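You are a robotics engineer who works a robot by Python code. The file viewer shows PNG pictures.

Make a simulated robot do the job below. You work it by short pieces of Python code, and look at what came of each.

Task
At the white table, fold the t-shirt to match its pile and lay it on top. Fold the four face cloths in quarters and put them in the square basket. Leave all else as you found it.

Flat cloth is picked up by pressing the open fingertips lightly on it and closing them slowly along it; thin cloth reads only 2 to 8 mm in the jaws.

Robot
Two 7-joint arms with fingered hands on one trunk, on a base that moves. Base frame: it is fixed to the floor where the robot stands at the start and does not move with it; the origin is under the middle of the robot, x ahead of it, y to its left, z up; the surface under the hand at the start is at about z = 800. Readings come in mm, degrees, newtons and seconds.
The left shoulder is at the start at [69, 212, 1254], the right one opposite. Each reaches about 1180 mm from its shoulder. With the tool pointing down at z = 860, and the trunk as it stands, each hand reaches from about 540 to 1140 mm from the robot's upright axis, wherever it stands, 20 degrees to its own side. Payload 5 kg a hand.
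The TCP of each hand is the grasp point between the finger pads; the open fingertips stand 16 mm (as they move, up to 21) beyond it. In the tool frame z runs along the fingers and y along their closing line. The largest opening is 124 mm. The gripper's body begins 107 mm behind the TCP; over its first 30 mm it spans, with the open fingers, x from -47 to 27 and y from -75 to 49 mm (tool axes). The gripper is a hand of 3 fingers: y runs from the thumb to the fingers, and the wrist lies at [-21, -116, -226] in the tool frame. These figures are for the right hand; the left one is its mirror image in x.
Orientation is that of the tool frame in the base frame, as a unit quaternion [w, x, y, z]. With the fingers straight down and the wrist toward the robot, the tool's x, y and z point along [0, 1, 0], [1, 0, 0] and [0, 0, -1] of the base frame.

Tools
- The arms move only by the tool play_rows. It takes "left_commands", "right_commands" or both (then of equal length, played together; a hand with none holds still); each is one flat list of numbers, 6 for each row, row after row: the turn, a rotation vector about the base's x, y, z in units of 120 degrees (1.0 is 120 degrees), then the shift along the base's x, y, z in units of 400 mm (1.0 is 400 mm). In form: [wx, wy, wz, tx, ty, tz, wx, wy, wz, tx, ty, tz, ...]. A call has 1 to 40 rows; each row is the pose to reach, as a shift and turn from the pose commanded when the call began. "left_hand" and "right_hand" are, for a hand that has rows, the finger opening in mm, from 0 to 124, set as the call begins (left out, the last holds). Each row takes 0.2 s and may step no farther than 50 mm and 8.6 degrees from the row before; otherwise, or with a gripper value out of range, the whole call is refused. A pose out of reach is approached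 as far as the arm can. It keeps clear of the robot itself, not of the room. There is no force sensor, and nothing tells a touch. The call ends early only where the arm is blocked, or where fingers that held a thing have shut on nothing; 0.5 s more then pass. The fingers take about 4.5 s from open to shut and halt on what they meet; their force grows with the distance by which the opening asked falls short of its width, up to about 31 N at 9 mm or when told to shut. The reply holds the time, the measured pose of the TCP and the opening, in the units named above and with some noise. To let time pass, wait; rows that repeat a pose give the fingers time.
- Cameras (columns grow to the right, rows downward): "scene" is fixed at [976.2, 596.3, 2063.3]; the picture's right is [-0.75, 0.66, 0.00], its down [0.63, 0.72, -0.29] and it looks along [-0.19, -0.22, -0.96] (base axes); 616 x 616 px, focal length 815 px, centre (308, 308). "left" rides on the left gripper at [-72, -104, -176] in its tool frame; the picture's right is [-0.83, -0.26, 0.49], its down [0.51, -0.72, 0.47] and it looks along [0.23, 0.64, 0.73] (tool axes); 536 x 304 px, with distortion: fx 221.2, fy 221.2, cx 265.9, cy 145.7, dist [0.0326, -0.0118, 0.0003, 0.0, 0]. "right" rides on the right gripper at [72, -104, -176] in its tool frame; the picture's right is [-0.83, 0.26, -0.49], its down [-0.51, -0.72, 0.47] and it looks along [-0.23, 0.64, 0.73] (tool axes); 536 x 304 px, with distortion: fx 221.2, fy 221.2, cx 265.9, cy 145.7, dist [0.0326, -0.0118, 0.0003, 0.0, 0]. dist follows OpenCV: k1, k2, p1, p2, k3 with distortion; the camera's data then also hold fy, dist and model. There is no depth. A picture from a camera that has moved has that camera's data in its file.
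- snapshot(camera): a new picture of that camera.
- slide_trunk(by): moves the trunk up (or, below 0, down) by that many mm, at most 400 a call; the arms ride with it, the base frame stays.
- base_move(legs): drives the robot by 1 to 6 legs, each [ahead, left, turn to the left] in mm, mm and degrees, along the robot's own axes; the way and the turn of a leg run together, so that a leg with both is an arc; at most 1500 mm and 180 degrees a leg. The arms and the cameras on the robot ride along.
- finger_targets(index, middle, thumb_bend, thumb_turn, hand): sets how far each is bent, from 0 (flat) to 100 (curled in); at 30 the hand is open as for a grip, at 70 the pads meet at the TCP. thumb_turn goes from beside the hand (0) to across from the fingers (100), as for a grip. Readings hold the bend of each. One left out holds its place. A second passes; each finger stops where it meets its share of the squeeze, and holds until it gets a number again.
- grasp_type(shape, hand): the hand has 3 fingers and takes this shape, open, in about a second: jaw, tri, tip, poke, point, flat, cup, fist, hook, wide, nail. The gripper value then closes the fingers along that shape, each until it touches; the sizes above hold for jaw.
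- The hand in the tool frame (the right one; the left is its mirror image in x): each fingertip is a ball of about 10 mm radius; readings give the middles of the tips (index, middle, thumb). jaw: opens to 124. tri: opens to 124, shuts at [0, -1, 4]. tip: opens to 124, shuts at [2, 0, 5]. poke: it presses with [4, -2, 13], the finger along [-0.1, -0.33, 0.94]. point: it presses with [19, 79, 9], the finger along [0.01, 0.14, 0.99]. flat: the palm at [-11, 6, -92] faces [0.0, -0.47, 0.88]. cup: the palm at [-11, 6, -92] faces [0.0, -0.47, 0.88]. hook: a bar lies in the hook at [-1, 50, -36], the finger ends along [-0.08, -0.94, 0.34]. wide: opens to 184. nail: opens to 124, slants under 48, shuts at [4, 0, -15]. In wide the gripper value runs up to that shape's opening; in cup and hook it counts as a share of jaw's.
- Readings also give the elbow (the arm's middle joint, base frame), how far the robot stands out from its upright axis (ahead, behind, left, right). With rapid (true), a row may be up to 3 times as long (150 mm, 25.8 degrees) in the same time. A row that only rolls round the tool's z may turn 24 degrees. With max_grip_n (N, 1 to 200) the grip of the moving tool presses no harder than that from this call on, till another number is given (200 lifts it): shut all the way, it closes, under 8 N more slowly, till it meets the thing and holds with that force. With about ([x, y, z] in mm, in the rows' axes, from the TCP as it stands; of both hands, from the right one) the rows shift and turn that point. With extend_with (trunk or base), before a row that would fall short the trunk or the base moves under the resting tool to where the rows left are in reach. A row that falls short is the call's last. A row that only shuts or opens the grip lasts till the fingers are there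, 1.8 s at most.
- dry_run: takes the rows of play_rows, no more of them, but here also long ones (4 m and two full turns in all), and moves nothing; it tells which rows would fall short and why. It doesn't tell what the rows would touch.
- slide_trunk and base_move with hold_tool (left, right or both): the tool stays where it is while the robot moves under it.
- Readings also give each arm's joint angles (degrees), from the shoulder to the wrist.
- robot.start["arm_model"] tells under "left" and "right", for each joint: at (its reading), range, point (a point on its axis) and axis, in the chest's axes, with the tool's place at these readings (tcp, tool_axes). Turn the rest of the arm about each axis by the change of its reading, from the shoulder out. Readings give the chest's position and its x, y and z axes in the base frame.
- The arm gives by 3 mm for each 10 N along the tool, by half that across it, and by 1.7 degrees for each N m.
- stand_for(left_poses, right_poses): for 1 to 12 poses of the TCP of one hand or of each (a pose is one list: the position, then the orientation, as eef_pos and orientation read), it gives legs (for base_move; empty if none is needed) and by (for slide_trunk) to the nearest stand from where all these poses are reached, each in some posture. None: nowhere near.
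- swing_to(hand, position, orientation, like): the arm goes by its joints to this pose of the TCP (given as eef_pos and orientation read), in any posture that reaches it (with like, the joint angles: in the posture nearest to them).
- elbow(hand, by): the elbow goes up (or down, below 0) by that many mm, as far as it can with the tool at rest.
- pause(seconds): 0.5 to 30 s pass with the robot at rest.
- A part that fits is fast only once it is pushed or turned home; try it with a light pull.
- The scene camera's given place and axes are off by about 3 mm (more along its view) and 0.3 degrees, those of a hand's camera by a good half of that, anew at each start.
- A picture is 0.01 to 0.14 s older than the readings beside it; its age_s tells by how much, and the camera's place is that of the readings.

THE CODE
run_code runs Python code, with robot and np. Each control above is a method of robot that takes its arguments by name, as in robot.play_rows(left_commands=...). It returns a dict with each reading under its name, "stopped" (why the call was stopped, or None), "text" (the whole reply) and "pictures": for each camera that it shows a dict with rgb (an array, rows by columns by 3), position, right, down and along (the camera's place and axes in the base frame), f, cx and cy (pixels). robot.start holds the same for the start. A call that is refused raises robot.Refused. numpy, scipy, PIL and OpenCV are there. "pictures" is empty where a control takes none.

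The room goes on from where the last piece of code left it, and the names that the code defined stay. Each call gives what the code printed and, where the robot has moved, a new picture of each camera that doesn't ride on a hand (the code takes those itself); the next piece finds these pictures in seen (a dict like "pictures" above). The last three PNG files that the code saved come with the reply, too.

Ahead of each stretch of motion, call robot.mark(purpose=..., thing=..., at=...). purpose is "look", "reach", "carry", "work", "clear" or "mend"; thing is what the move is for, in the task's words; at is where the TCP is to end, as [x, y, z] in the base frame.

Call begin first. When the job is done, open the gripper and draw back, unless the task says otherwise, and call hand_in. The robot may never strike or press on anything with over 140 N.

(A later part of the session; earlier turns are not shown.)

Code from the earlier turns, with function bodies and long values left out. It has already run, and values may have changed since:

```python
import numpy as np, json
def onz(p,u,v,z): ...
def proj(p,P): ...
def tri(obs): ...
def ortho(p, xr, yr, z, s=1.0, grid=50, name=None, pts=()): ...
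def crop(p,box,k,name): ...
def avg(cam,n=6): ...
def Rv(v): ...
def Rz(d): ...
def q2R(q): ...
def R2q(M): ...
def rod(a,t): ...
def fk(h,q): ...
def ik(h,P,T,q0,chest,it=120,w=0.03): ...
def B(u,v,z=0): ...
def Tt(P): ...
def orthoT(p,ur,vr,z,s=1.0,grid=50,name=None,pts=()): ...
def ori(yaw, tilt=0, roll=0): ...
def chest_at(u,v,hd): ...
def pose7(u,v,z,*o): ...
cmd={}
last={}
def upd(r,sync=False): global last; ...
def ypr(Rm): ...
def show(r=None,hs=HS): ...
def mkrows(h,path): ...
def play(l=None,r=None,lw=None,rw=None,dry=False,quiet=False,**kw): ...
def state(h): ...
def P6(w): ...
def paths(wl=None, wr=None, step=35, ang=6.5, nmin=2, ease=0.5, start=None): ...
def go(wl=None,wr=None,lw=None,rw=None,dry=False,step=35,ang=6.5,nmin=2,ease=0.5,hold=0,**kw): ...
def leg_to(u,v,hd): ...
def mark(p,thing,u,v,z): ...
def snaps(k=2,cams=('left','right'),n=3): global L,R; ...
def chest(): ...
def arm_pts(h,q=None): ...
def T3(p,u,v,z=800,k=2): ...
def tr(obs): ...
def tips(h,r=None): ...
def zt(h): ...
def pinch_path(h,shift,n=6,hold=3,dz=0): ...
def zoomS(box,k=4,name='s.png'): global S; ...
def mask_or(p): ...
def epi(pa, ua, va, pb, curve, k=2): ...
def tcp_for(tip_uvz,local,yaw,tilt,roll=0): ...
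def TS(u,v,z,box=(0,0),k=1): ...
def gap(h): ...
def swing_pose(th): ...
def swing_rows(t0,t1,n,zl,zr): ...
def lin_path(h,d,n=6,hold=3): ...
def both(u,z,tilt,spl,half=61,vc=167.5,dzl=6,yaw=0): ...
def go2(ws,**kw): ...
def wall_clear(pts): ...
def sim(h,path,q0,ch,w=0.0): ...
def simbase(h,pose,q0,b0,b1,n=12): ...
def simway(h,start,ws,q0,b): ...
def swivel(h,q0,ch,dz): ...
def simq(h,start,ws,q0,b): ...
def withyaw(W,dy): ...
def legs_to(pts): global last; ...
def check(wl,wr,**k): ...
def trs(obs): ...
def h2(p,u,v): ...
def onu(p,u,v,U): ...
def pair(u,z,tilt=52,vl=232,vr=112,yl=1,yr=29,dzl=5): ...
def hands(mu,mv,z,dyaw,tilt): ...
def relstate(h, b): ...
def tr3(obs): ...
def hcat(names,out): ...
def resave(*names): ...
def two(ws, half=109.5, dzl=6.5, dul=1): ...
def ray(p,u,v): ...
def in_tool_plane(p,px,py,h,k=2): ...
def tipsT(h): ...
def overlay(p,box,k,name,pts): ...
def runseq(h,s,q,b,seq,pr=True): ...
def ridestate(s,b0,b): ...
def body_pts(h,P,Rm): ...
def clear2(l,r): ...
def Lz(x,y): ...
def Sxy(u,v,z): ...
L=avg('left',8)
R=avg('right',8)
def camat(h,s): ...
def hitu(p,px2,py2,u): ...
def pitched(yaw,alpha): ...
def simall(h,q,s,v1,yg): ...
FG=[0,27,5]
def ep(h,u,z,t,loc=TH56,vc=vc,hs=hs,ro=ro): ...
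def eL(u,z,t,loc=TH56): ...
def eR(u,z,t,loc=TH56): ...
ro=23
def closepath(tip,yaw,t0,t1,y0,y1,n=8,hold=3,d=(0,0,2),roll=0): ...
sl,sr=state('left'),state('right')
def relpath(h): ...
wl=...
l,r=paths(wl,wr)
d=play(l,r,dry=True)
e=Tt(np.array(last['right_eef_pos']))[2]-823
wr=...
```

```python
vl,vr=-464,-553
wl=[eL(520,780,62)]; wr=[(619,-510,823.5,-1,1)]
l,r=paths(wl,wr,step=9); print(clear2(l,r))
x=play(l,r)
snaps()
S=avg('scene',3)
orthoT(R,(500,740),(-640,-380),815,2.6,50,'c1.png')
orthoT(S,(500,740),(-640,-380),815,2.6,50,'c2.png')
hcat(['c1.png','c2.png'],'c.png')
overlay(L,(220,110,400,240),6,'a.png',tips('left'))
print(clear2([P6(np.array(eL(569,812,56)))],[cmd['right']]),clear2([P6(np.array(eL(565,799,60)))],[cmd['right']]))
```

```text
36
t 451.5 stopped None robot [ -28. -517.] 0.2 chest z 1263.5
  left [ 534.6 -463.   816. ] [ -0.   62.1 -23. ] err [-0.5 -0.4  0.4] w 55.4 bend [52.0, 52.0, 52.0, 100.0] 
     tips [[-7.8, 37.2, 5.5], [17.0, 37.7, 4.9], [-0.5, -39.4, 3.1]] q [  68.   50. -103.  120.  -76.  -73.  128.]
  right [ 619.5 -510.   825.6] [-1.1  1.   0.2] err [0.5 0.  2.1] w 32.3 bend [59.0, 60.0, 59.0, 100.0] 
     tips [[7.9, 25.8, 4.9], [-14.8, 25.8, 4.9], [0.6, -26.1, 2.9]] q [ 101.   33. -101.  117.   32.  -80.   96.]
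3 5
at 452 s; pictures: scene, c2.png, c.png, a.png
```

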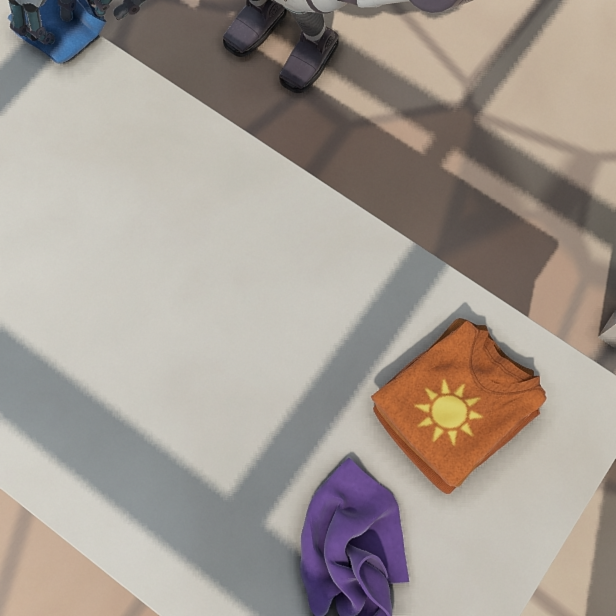

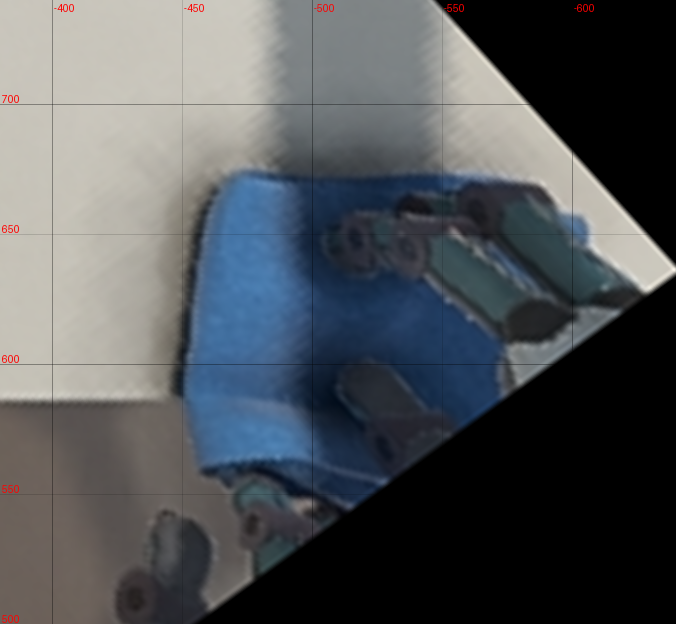

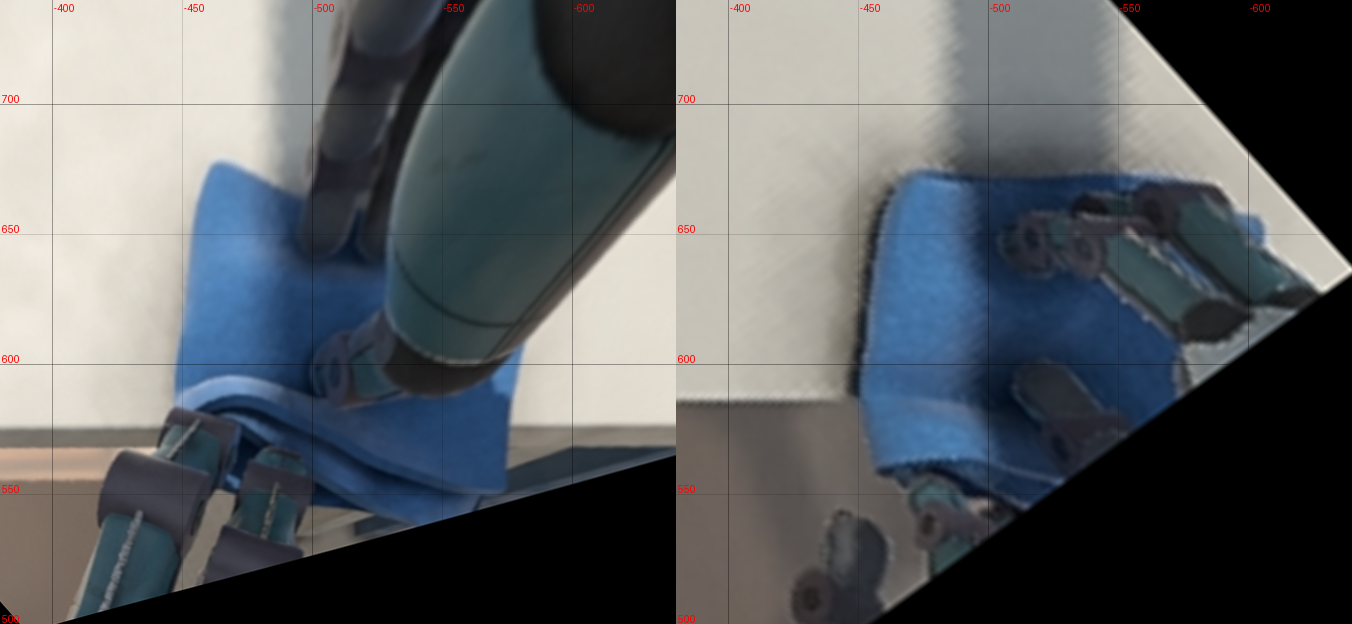

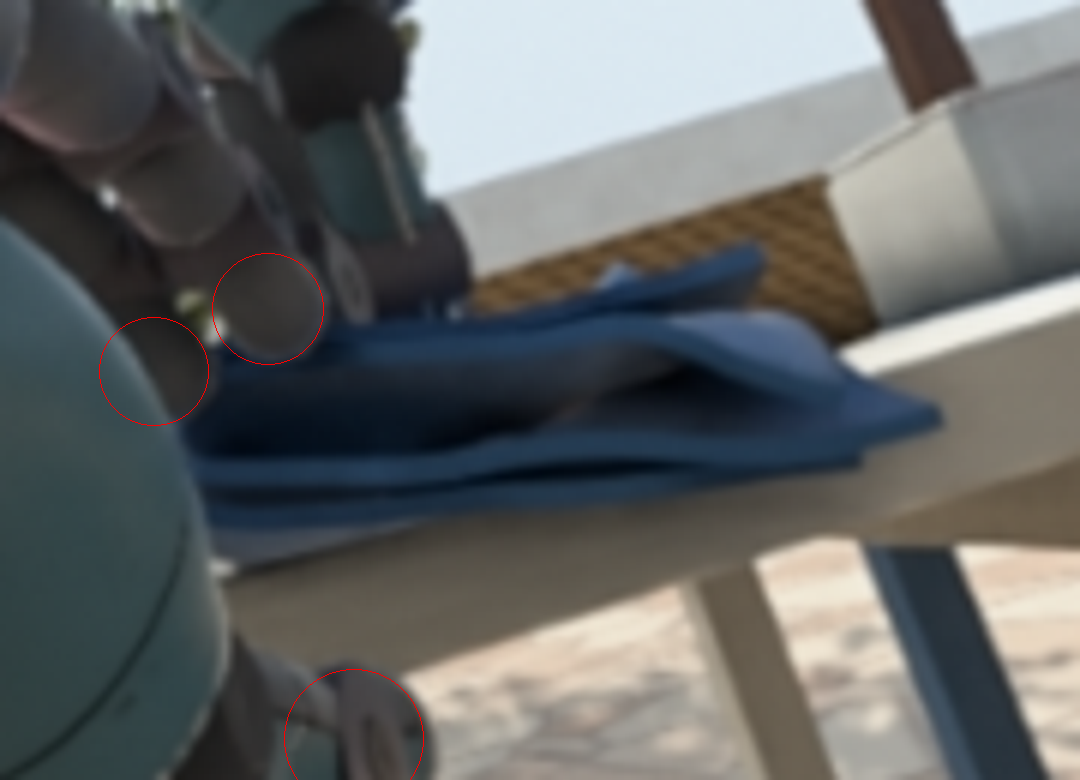

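```python
TH72=[0,-46.5,3.2]
mark('mend','blue face cloth: clear the left fingers from the fold',515,vl,825)
x=go([eL(503,779,62,[0,-41,3.4]),eL(500,782,62,TH72)],lw=72,step=7,hold=1)
print(tipsT('left').round(1))
snaps()
S=avg('scene',3)
orthoT(R,(500,740),(-640,-380),815,2.6,50,'c1.png')
orthoT(S,(500,740),(-640,-380),815,2.6,50,'c2.png')
hcat(['c1.png','c2.png'],'c.png')
overlay(L,(220,110,400,240),6,'a.png',tips('left'))
```

```text
t 453.0 stopped None robot [ -28. -517.] 0.2 chest z 1263.4
  left [ 517.9 -463.   824.7] [  0.1  62.  -23.2] err [-1.4 -0.2  0.3] w 69.6 bend [47.0, 47.0, 49.0, 100.0] 
     tips [[-8.9, 45.1, 5.0], [15.8, 46.3, 5.2], [0.2, -47.8, 2.4]] q [  68.   51. -104.  122.  -76.  -75.  127.]
[[ 540.  -473.1  864. ]
 [ 549.3 -450.4  860.4]
 [ 497.4 -463.8  781.4]]
at 453 s; pictures: scene, c2.png, c.png, a.png
```

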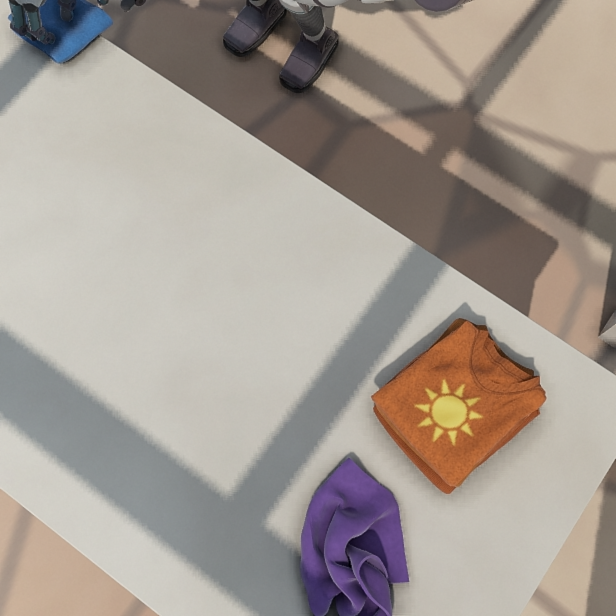

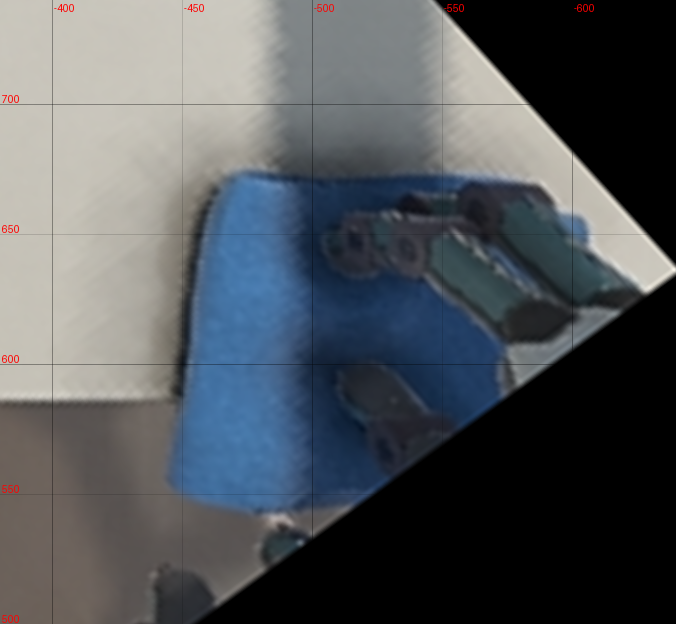

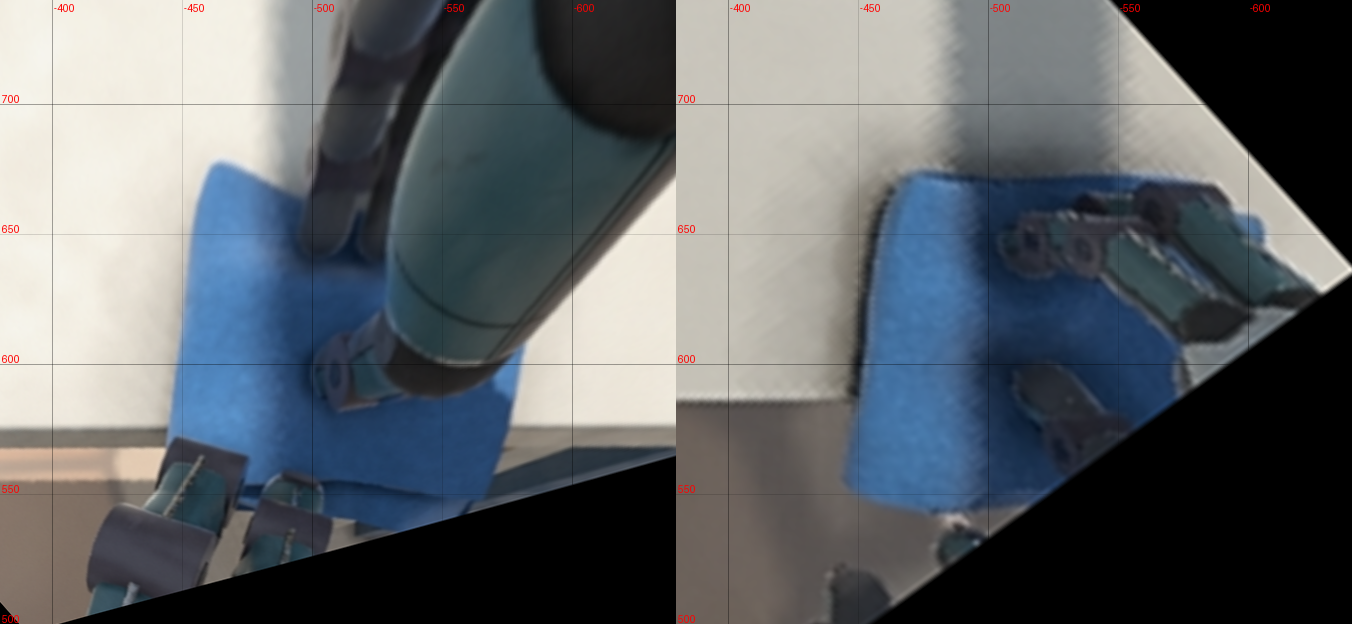

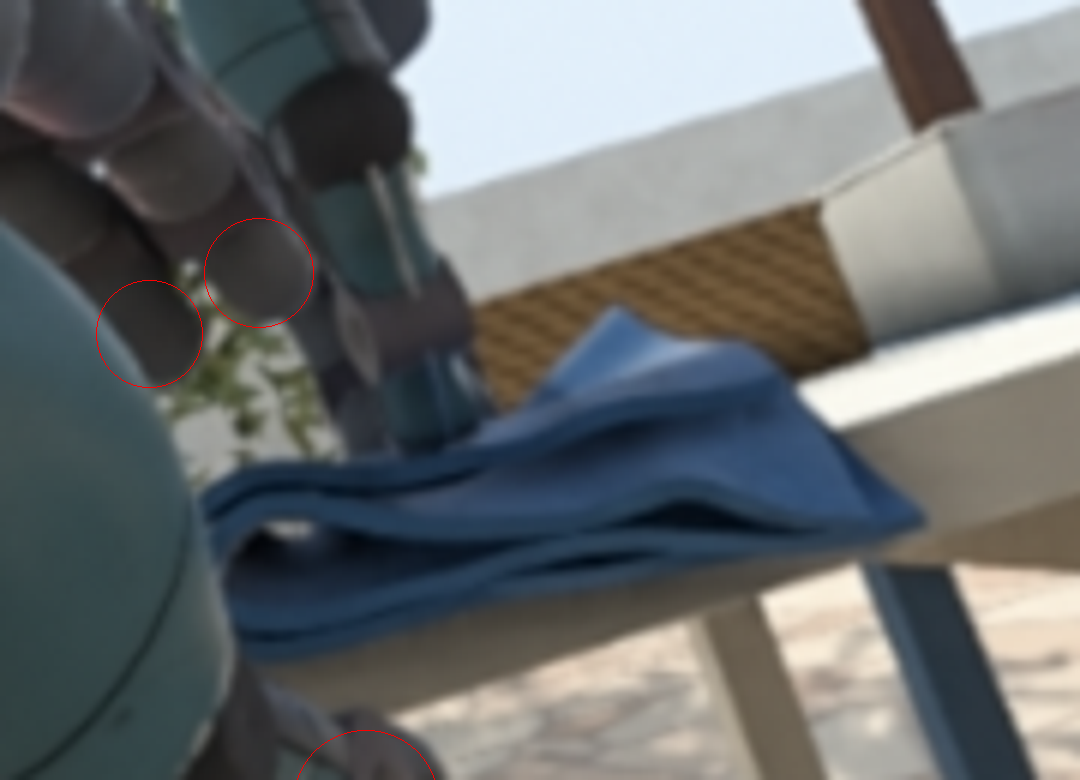

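```python
for nm,(x_,y_) in dict(bl=(270,662),bm=(560,592),br=(850,548),cr=(925,520),top=(270,462)).items():
    print(nm,[hitu(L,(220+x_/6)*2,(110+y_/6)*2,u).tolist() for u in (535,550)])
zb=hitu(L,(220+270/6)*2,(110+662/6)*2,548)[2]
zt_=min(782,zb-14); print(zt_)
mark('reach','blue face cloth: folded slab',588,vl,850)
w=[eL(525,zt_,62,TH72),eL(548,zt_,62,TH72),eL(563,zt_+3,62,TH72),eL(564,794,61,TH72)]
l,_=paths(w,None,step=14); print(clear2(l,[cmd['right']]))
x=play(l)
print(tipsT('left').round(1))
snaps()
overlay(L,(200,90,400,260),5,'a.png',tips('left'))
```

```text
bl [[535.0, -455.6, 798.8], [550.0, -455.3, 797.4]]
bm [[535.0, -506.1, 795.4], [550.0, -508.9, 793.6]]
br [[535.0, -556.0, 788.0], [550.0, -562.0, 785.8]]
cr [[535.0, -570.1, 788.7], [550.0, -577.0, 786.5]]
top [[535.0, -465.2, 830.3], [550.0, -465.4, 830.9]]
782
4
t 454.6 stopped None robot [ -28. -517.] 0.2 chest z 1264.1
  left [ 583.  -463.   836.2] [ -0.4  60.9 -22.9] err [-1.  -0.2  0.1] w 69.6 bend [47.0, 47.0, 49.0, 100.0] 
     tips [[-8.9, 45.1, 5.0], [15.8, 46.3, 5.2], [0.2, -47.8, 2.4]] q [  72.   50. -101.  119.  -70.  -69.  128.]
[[ 605.9 -473.3  875.1]
 [ 615.2 -450.6  871.3]
 [ 561.8 -463.6  793.3]]
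at 455 s; pictures: scene, left.png, right.png, a.png
```

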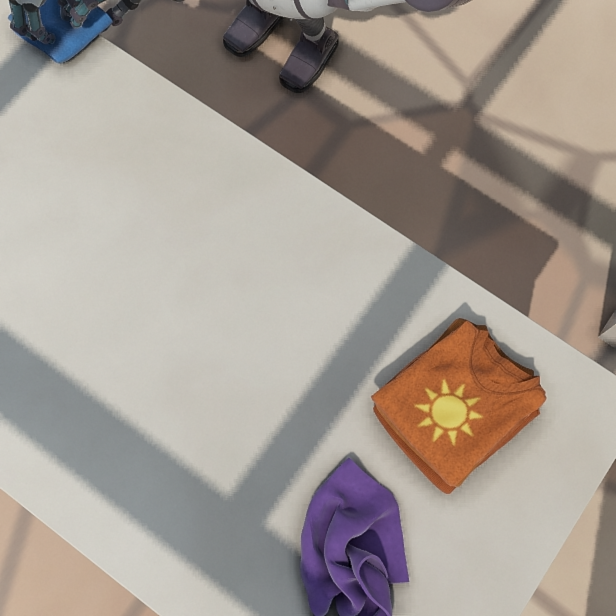

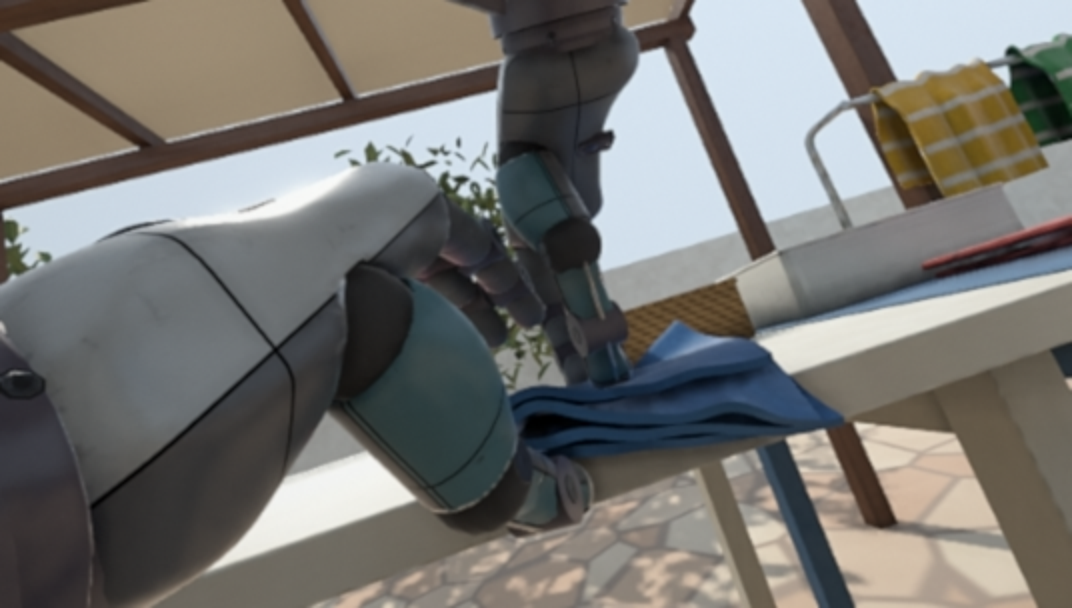

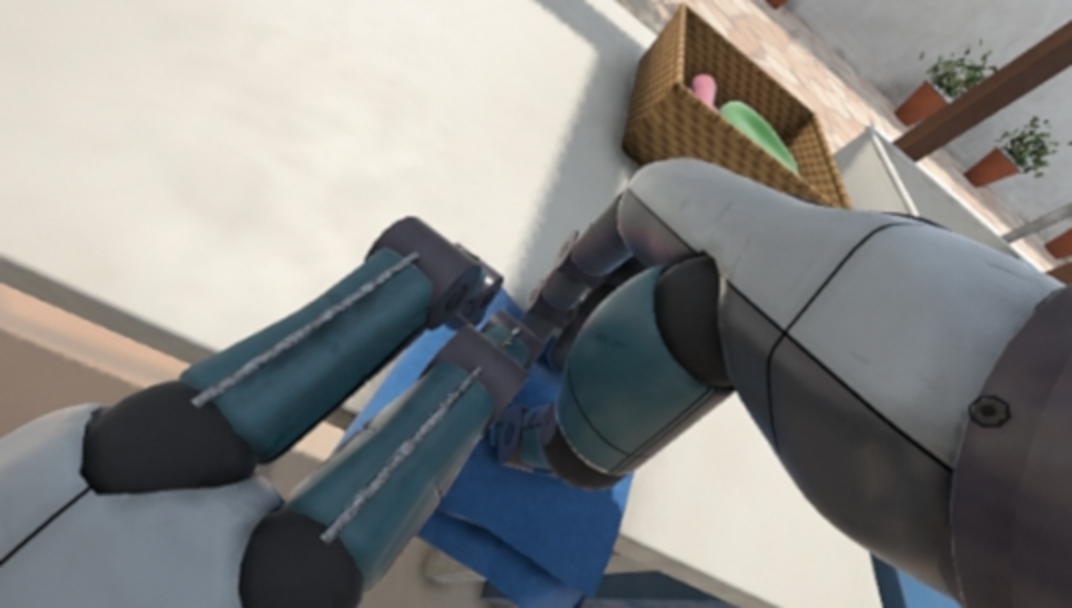

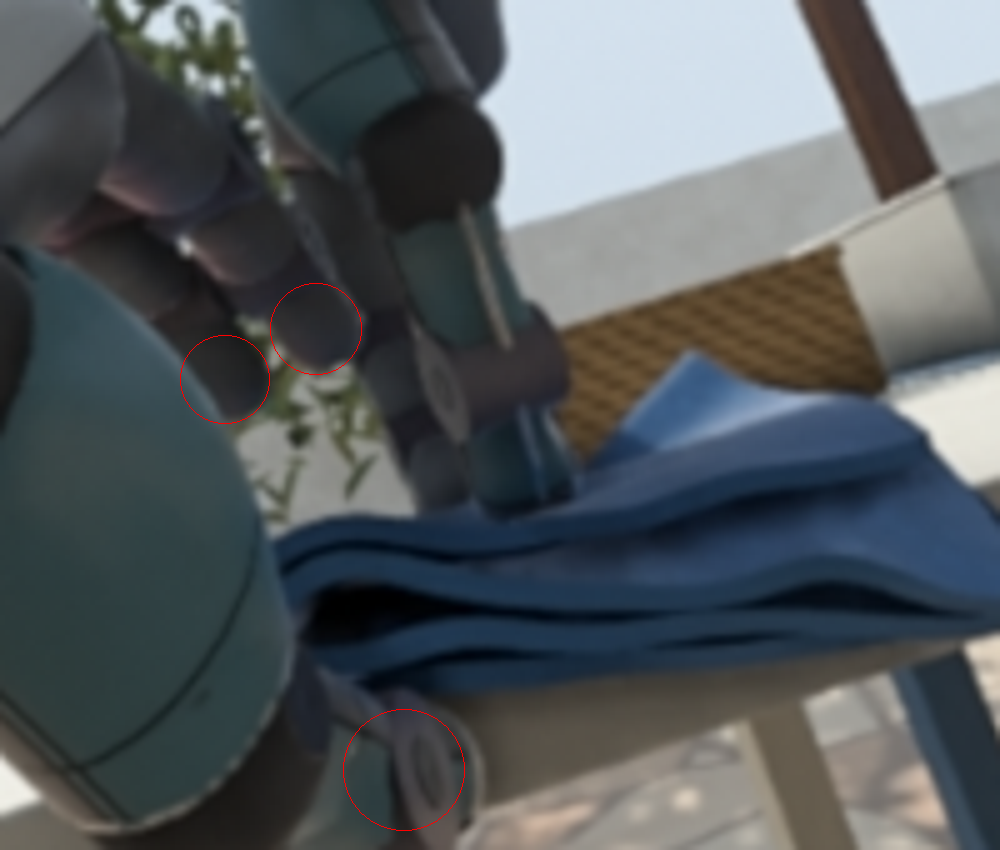

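```python
TH64=[0,-42.5,3.4]; vr=-551
l,r=paths([eL(565,802,59,TH72),eL(569,812,56,TH72)],[(619,-513,838,-1,1,4),(618,-524,856,0,4,10)],step=12); print(clear2(l,r))
x=play(l,r,quiet=True)
wr=[(595,-560,872,0,24,19),(540,-566,858,0,47,23),eR(497,785,58,TH64),eR(506,768,61,TH64)]
_,r=paths(None,wr)
l=closepath((569,vl,812),0,56,53,-46.5,-21,n=10,hold=2,d=(0,0,3),roll=-ro)
print(clear2(l,r),len(l),len(r))
x=play(l,r,lw=0,rw=64)
print(gap('left'))
snaps()
overlay(L,(200,90,420,260),5,'a.png',tips('left'))
overlay(R,(136,60,386,304),4,'b.png',tips('right'))
```

```text
8
25 12 10
t 458.6 stopped None robot [ -28. -517.] 0.2 chest z 1262.9
  left [ 578.5 -462.9  834.7] [ -0.1  53.2 -23. ] err [-0.2 -0.5  0.7] w 0.0 bend [68.0, 70.0, 68.0, 100.0] 
     tips [[-9.1, 6.5, 5.8], [16.6, 6.0, 6.7], [-1.3, -22.9, 4.6]] q [  74.   52. -101.  123.  -60.  -66.  126.]
  right [ 522.5 -552.6  801.2] [-0.2 61.1 23.1] err [-0.4 -0.3  1. ] w 61.8 bend [49.0, 49.0, 51.0, 100.0] 
     tips [[8.0, 41.4, 4.6], [-15.5, 42.6, 5.0], [0.3, -42.6, 4.1]] q [  70.   47. -108.  119.  -74.  -77.  127.]
[30.4 34.1]
at 459 s; pictures: scene, right.png, a.png, b.png
```

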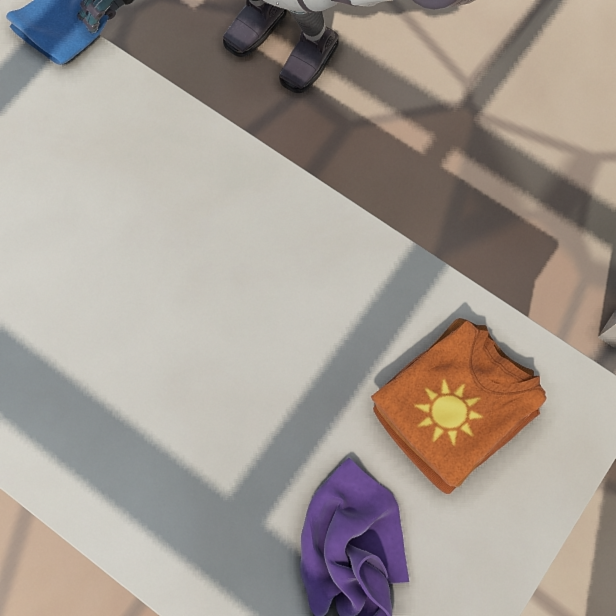

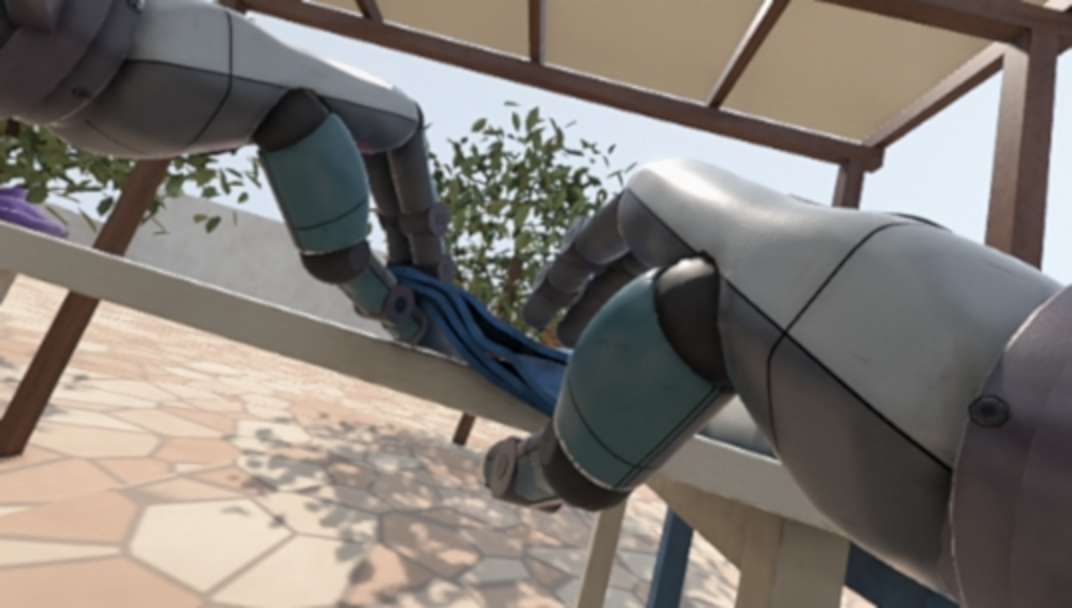

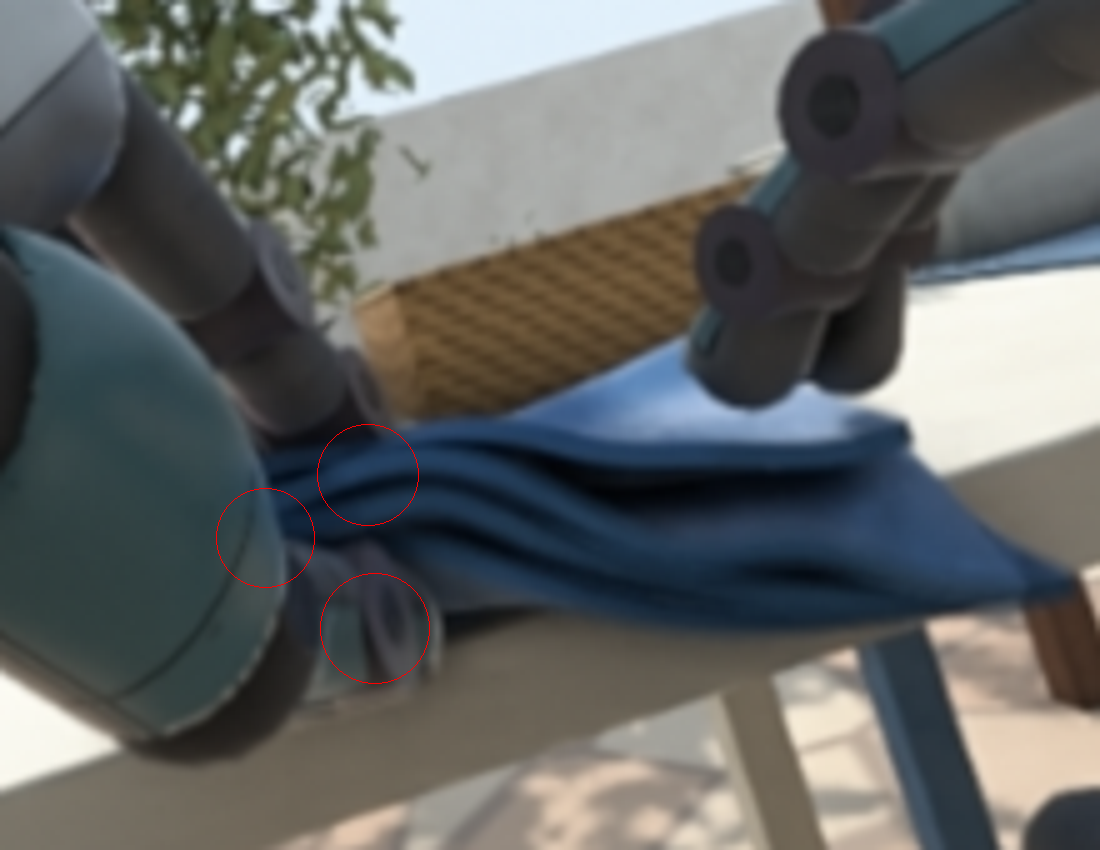

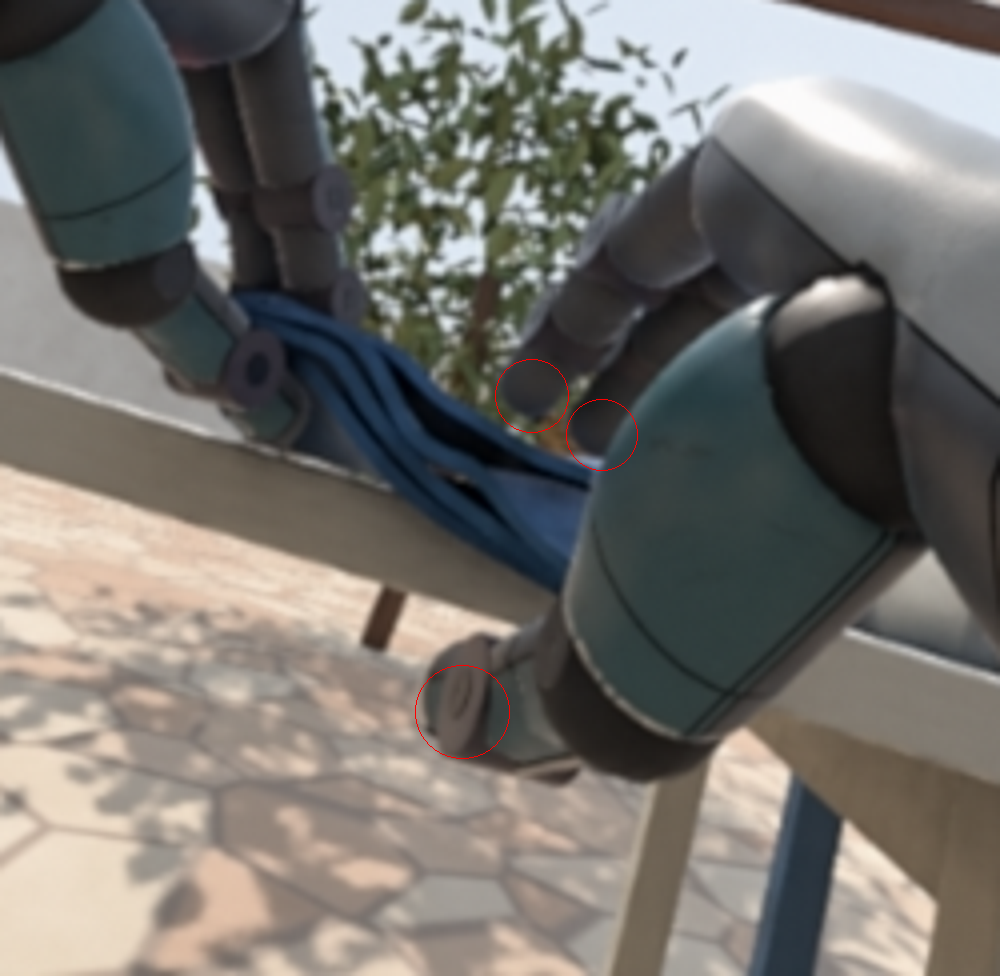

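```python
for nm,(x_,y_) in dict(top=(908,430),c2=(1020,598),c3=(1080,587),bm=(800,628),b9=(930,615)).items():
    print(nm,[hitu(L,(200+x_/5)*2,(90+y_/5)*2,u).tolist() for u in (535,550)])
print([hitu(R,(136+560/4)*2,(60+592/4)*2,u).tolist() for u in (535,550)])
print(tipsT('right').round(1))
```

```text
top [[535.0, -554.7, 826.6], [550.0, -562.9, 823.2]]
c2 [[535.0, -563.2, 796.9], [550.0, -572.2, 791.0]]
c3 [[535.0, -573.0, 795.7], [550.0, -582.8, 789.7]]
bm [[535.0, -528.3, 802.8], [550.0, -534.2, 797.3]]
b9 [[535.0, -548.6, 798.6], [550.0, -556.3, 792.8]]
[[535.0, -565.2, 790.0], [550.0, -566.0, 789.1]]
[[ 543.5 -543.5  836.9]
 [ 552.4 -565.   833.3]
 [ 505.1 -550.6  762.1]]
at 459 s; pictures: none, as the robot has not moved
```

```python
vr=-545
w=[eR(525,777,62,TH64),eR(548,779,62,TH64),eR(563,781,62,TH64),eR(565,800,60,TH64),eR(569,812,56,TH64)]
_,r=paths(None,w,step=15); print(clear2([cmd['left']],r))
x=play(None,r)
snaps()
overlay(L,(200,90,420,260),5,'a.png',tips('left'))
overlay(R,(136,60,386,304),4,'b.png',tips('right'))
```

```text
29
t 460.9 stopped None robot [ -28. -517.] 0.2 chest z 1263.9
  right [ 588.9 -546.3  843.1] [-0.1 55.9 23.1] err [-0.3  0.   0.6] w 61.8 bend [49.0, 49.0, 51.0, 100.0] 
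     tips [[8.0, 41.4, 4.6], [-15.5, 42.6, 5.0], [0.3, -42.6, 4.1]] q [  76.   48. -103.  121.  -60.  -70.  125.]
at 461 s; pictures: scene, right.png, a.png, b.png
```

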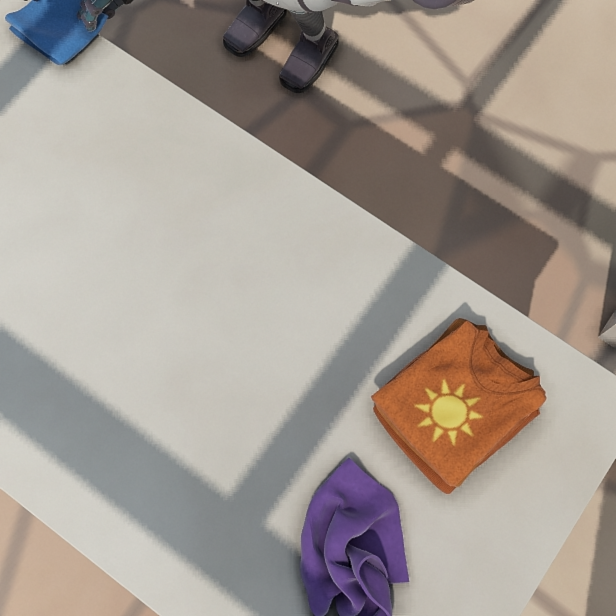

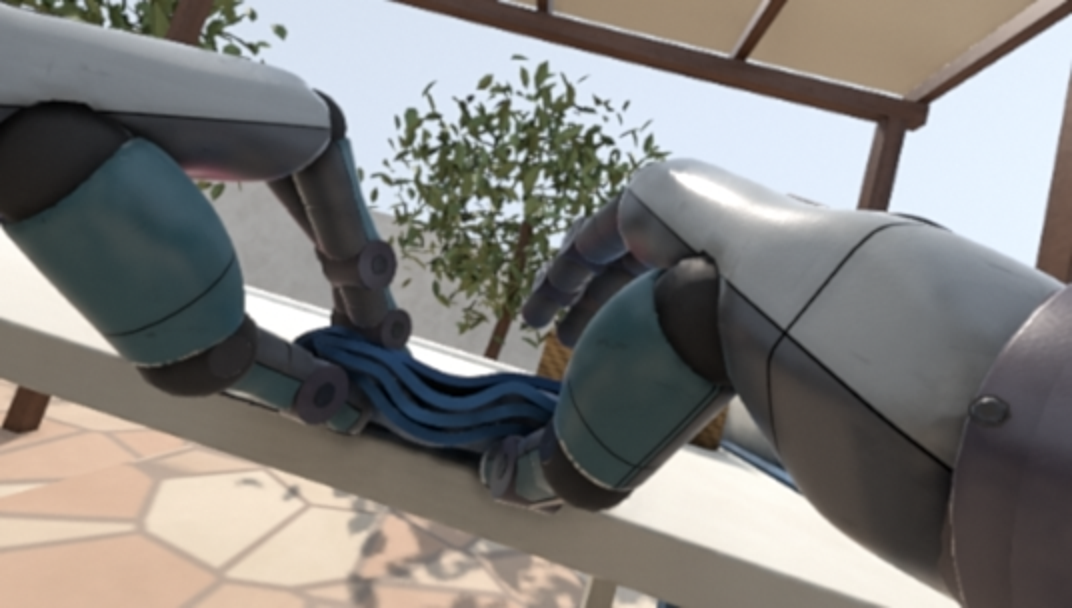

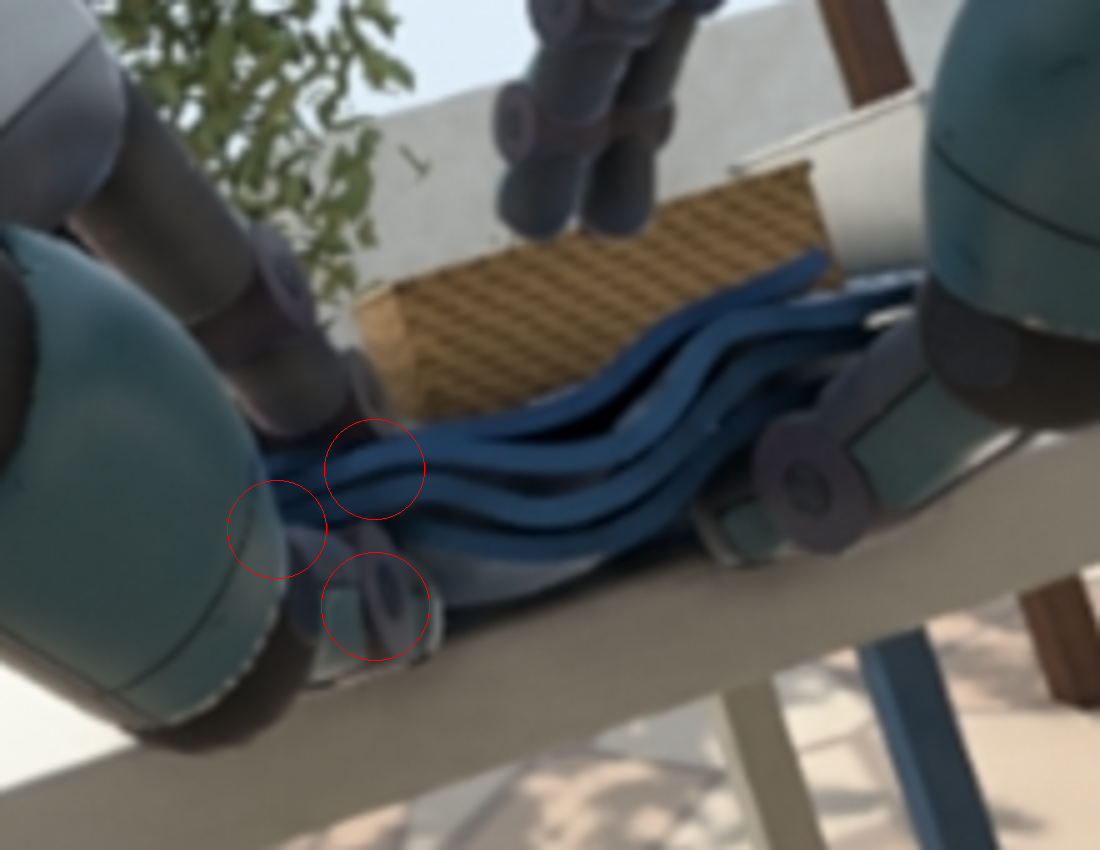

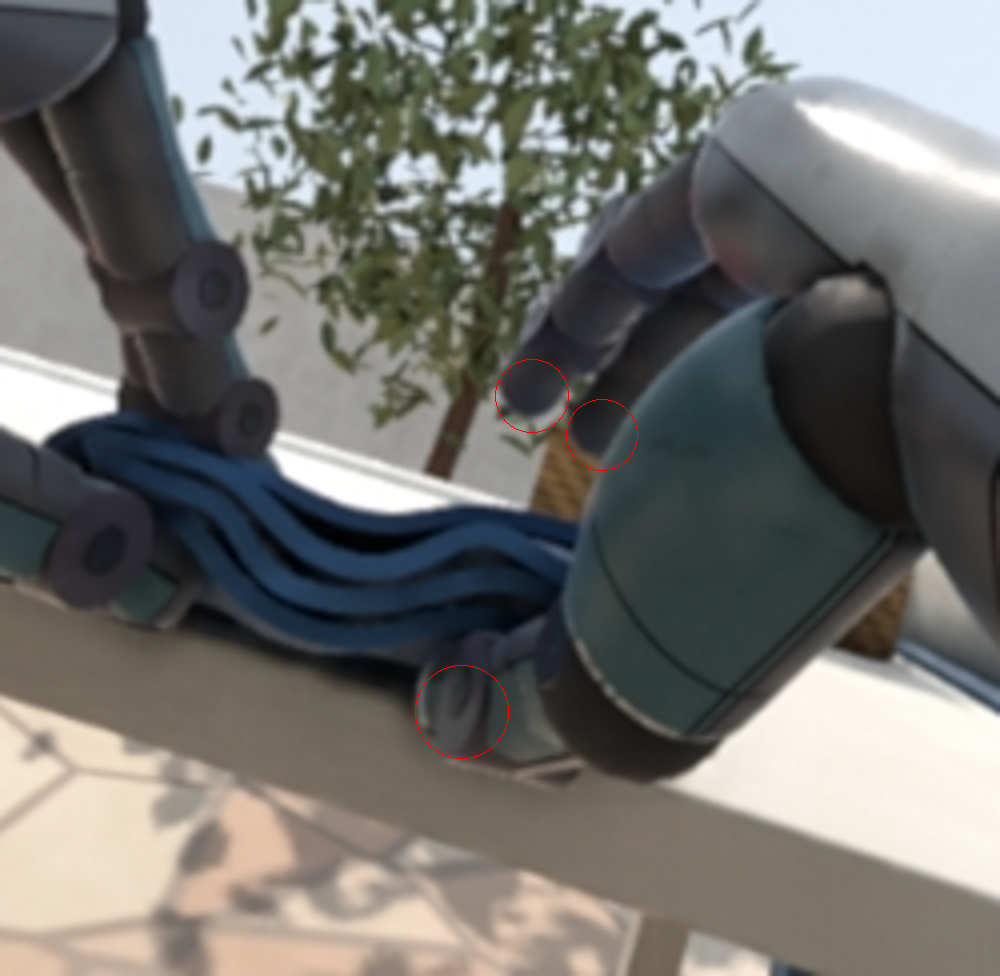

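```python
r=closepath((568,vr,805.5),0,56,53,-42.5,-21,n=9,hold=3,d=(0,0,3),roll=ro)
x=play(None,r,rw=0)
print(gap('left'),gap('right'))
sl,sr=state('left'),state('right'); dv=sr[1]-sl[1]-1.5; print(sl,sr,dv)
def both(ws): return [(u,v,z,0,t,-ro) for u,v,z,t in ws],[(u-1,v+dv,z-6.5,0,t,ro) for u,v,z,t in ws]
w1=[(586,-463,858,53),(622,-468,905,52),(700,-490,960,51),(790,-525,995,50)]
w2=[(900,-565,1008,50),(1010,-590,1003,50),(1090,-596,985,50),(1098,-596,960,50)]
w3=[(1099,-596,942,49),(1070,-596,932,44),(1035,-596,915,36),(1010,-596,895,28)]
check(*both(w1+w2+w3))
if gap('right').min()>26:
    mark('carry','blue face cloth',1009,-678,890)
    x=go(*both(w1),step=28)
    print(gap('left'),gap('right'))
    snaps()
    S=avg('scene',3); crop(S,(0,0,140,140),7,'c.png')
```

```text
t 464.6 stopped None robot [ -28. -517.] 0.2 chest z 1264.0
  right [ 577.4 -546.6  827.9] [-0.2 53.  23.2] err [-0.3 -0.1  0.4] w 0.0 bend [69.0, 70.0, 66.0, 100.0] 
     tips [[9.5, 5.8, 5.9], [-13.5, 7.0, 6.0], [0.2, -19.4, 3.9]] q [  75.   48. -104.  122.  -59.  -70.  125.]
[27.3 29.6] [26.9 29.8]
[ 578.69752403 -462.43707549  833.98724031    0.           53.
  -23.        ] [ 5.77697524e+02 -5.46562925e+02  8.27487240e+02 -1.59027734e-15
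  5.30000000e+01  2.30000000e+01] -85.62584902791423
left 22 err 0.0 wall 536 j4 126.0 q [ 105.   15. -103.   60.    9.  -25.  110.] elb [ 499. -212. 1160.]
right 22 err 44.6 wall 1277 j4 125.0 q [  67.    4.    2.   65. -147.   44.  169.] elb [ 380. -762.  920.]
cams 91
t 467.4 stopped None robot [ -28. -517.] 0.2 chest z 1264.0
  left [ 789.1 -525.3  995.5] [ -0.1  50.2 -23. ] err [-0.9 -0.3  0.5] w 0.0 bend [68.0, 70.0, 67.0, 100.0] 
     tips [[-10.6, 7.3, 6.2], [13.3, 6.2, 6.2], [-2.5, -18.8, 5.2]] q [ 94.  42. -92. 111. -27. -54. 115.]
  right [ 788.1 -610.   988.9] [-0.1 50.3 23.3] err [-0.9  0.6  0.4] w 0.0 bend [69.0, 70.0, 66.0, 100.0] 
     tips [[9.5, 5.8, 5.9], [-13.5, 7.0, 6.0], [0.2, -19.4, 3.9]] q [ 96.  52. -94. 113. -32. -47. 123.]
[27.3 29.6] [26.9 29.8]
at 468 s; pictures: scene, left.png, right.png, c.png
```

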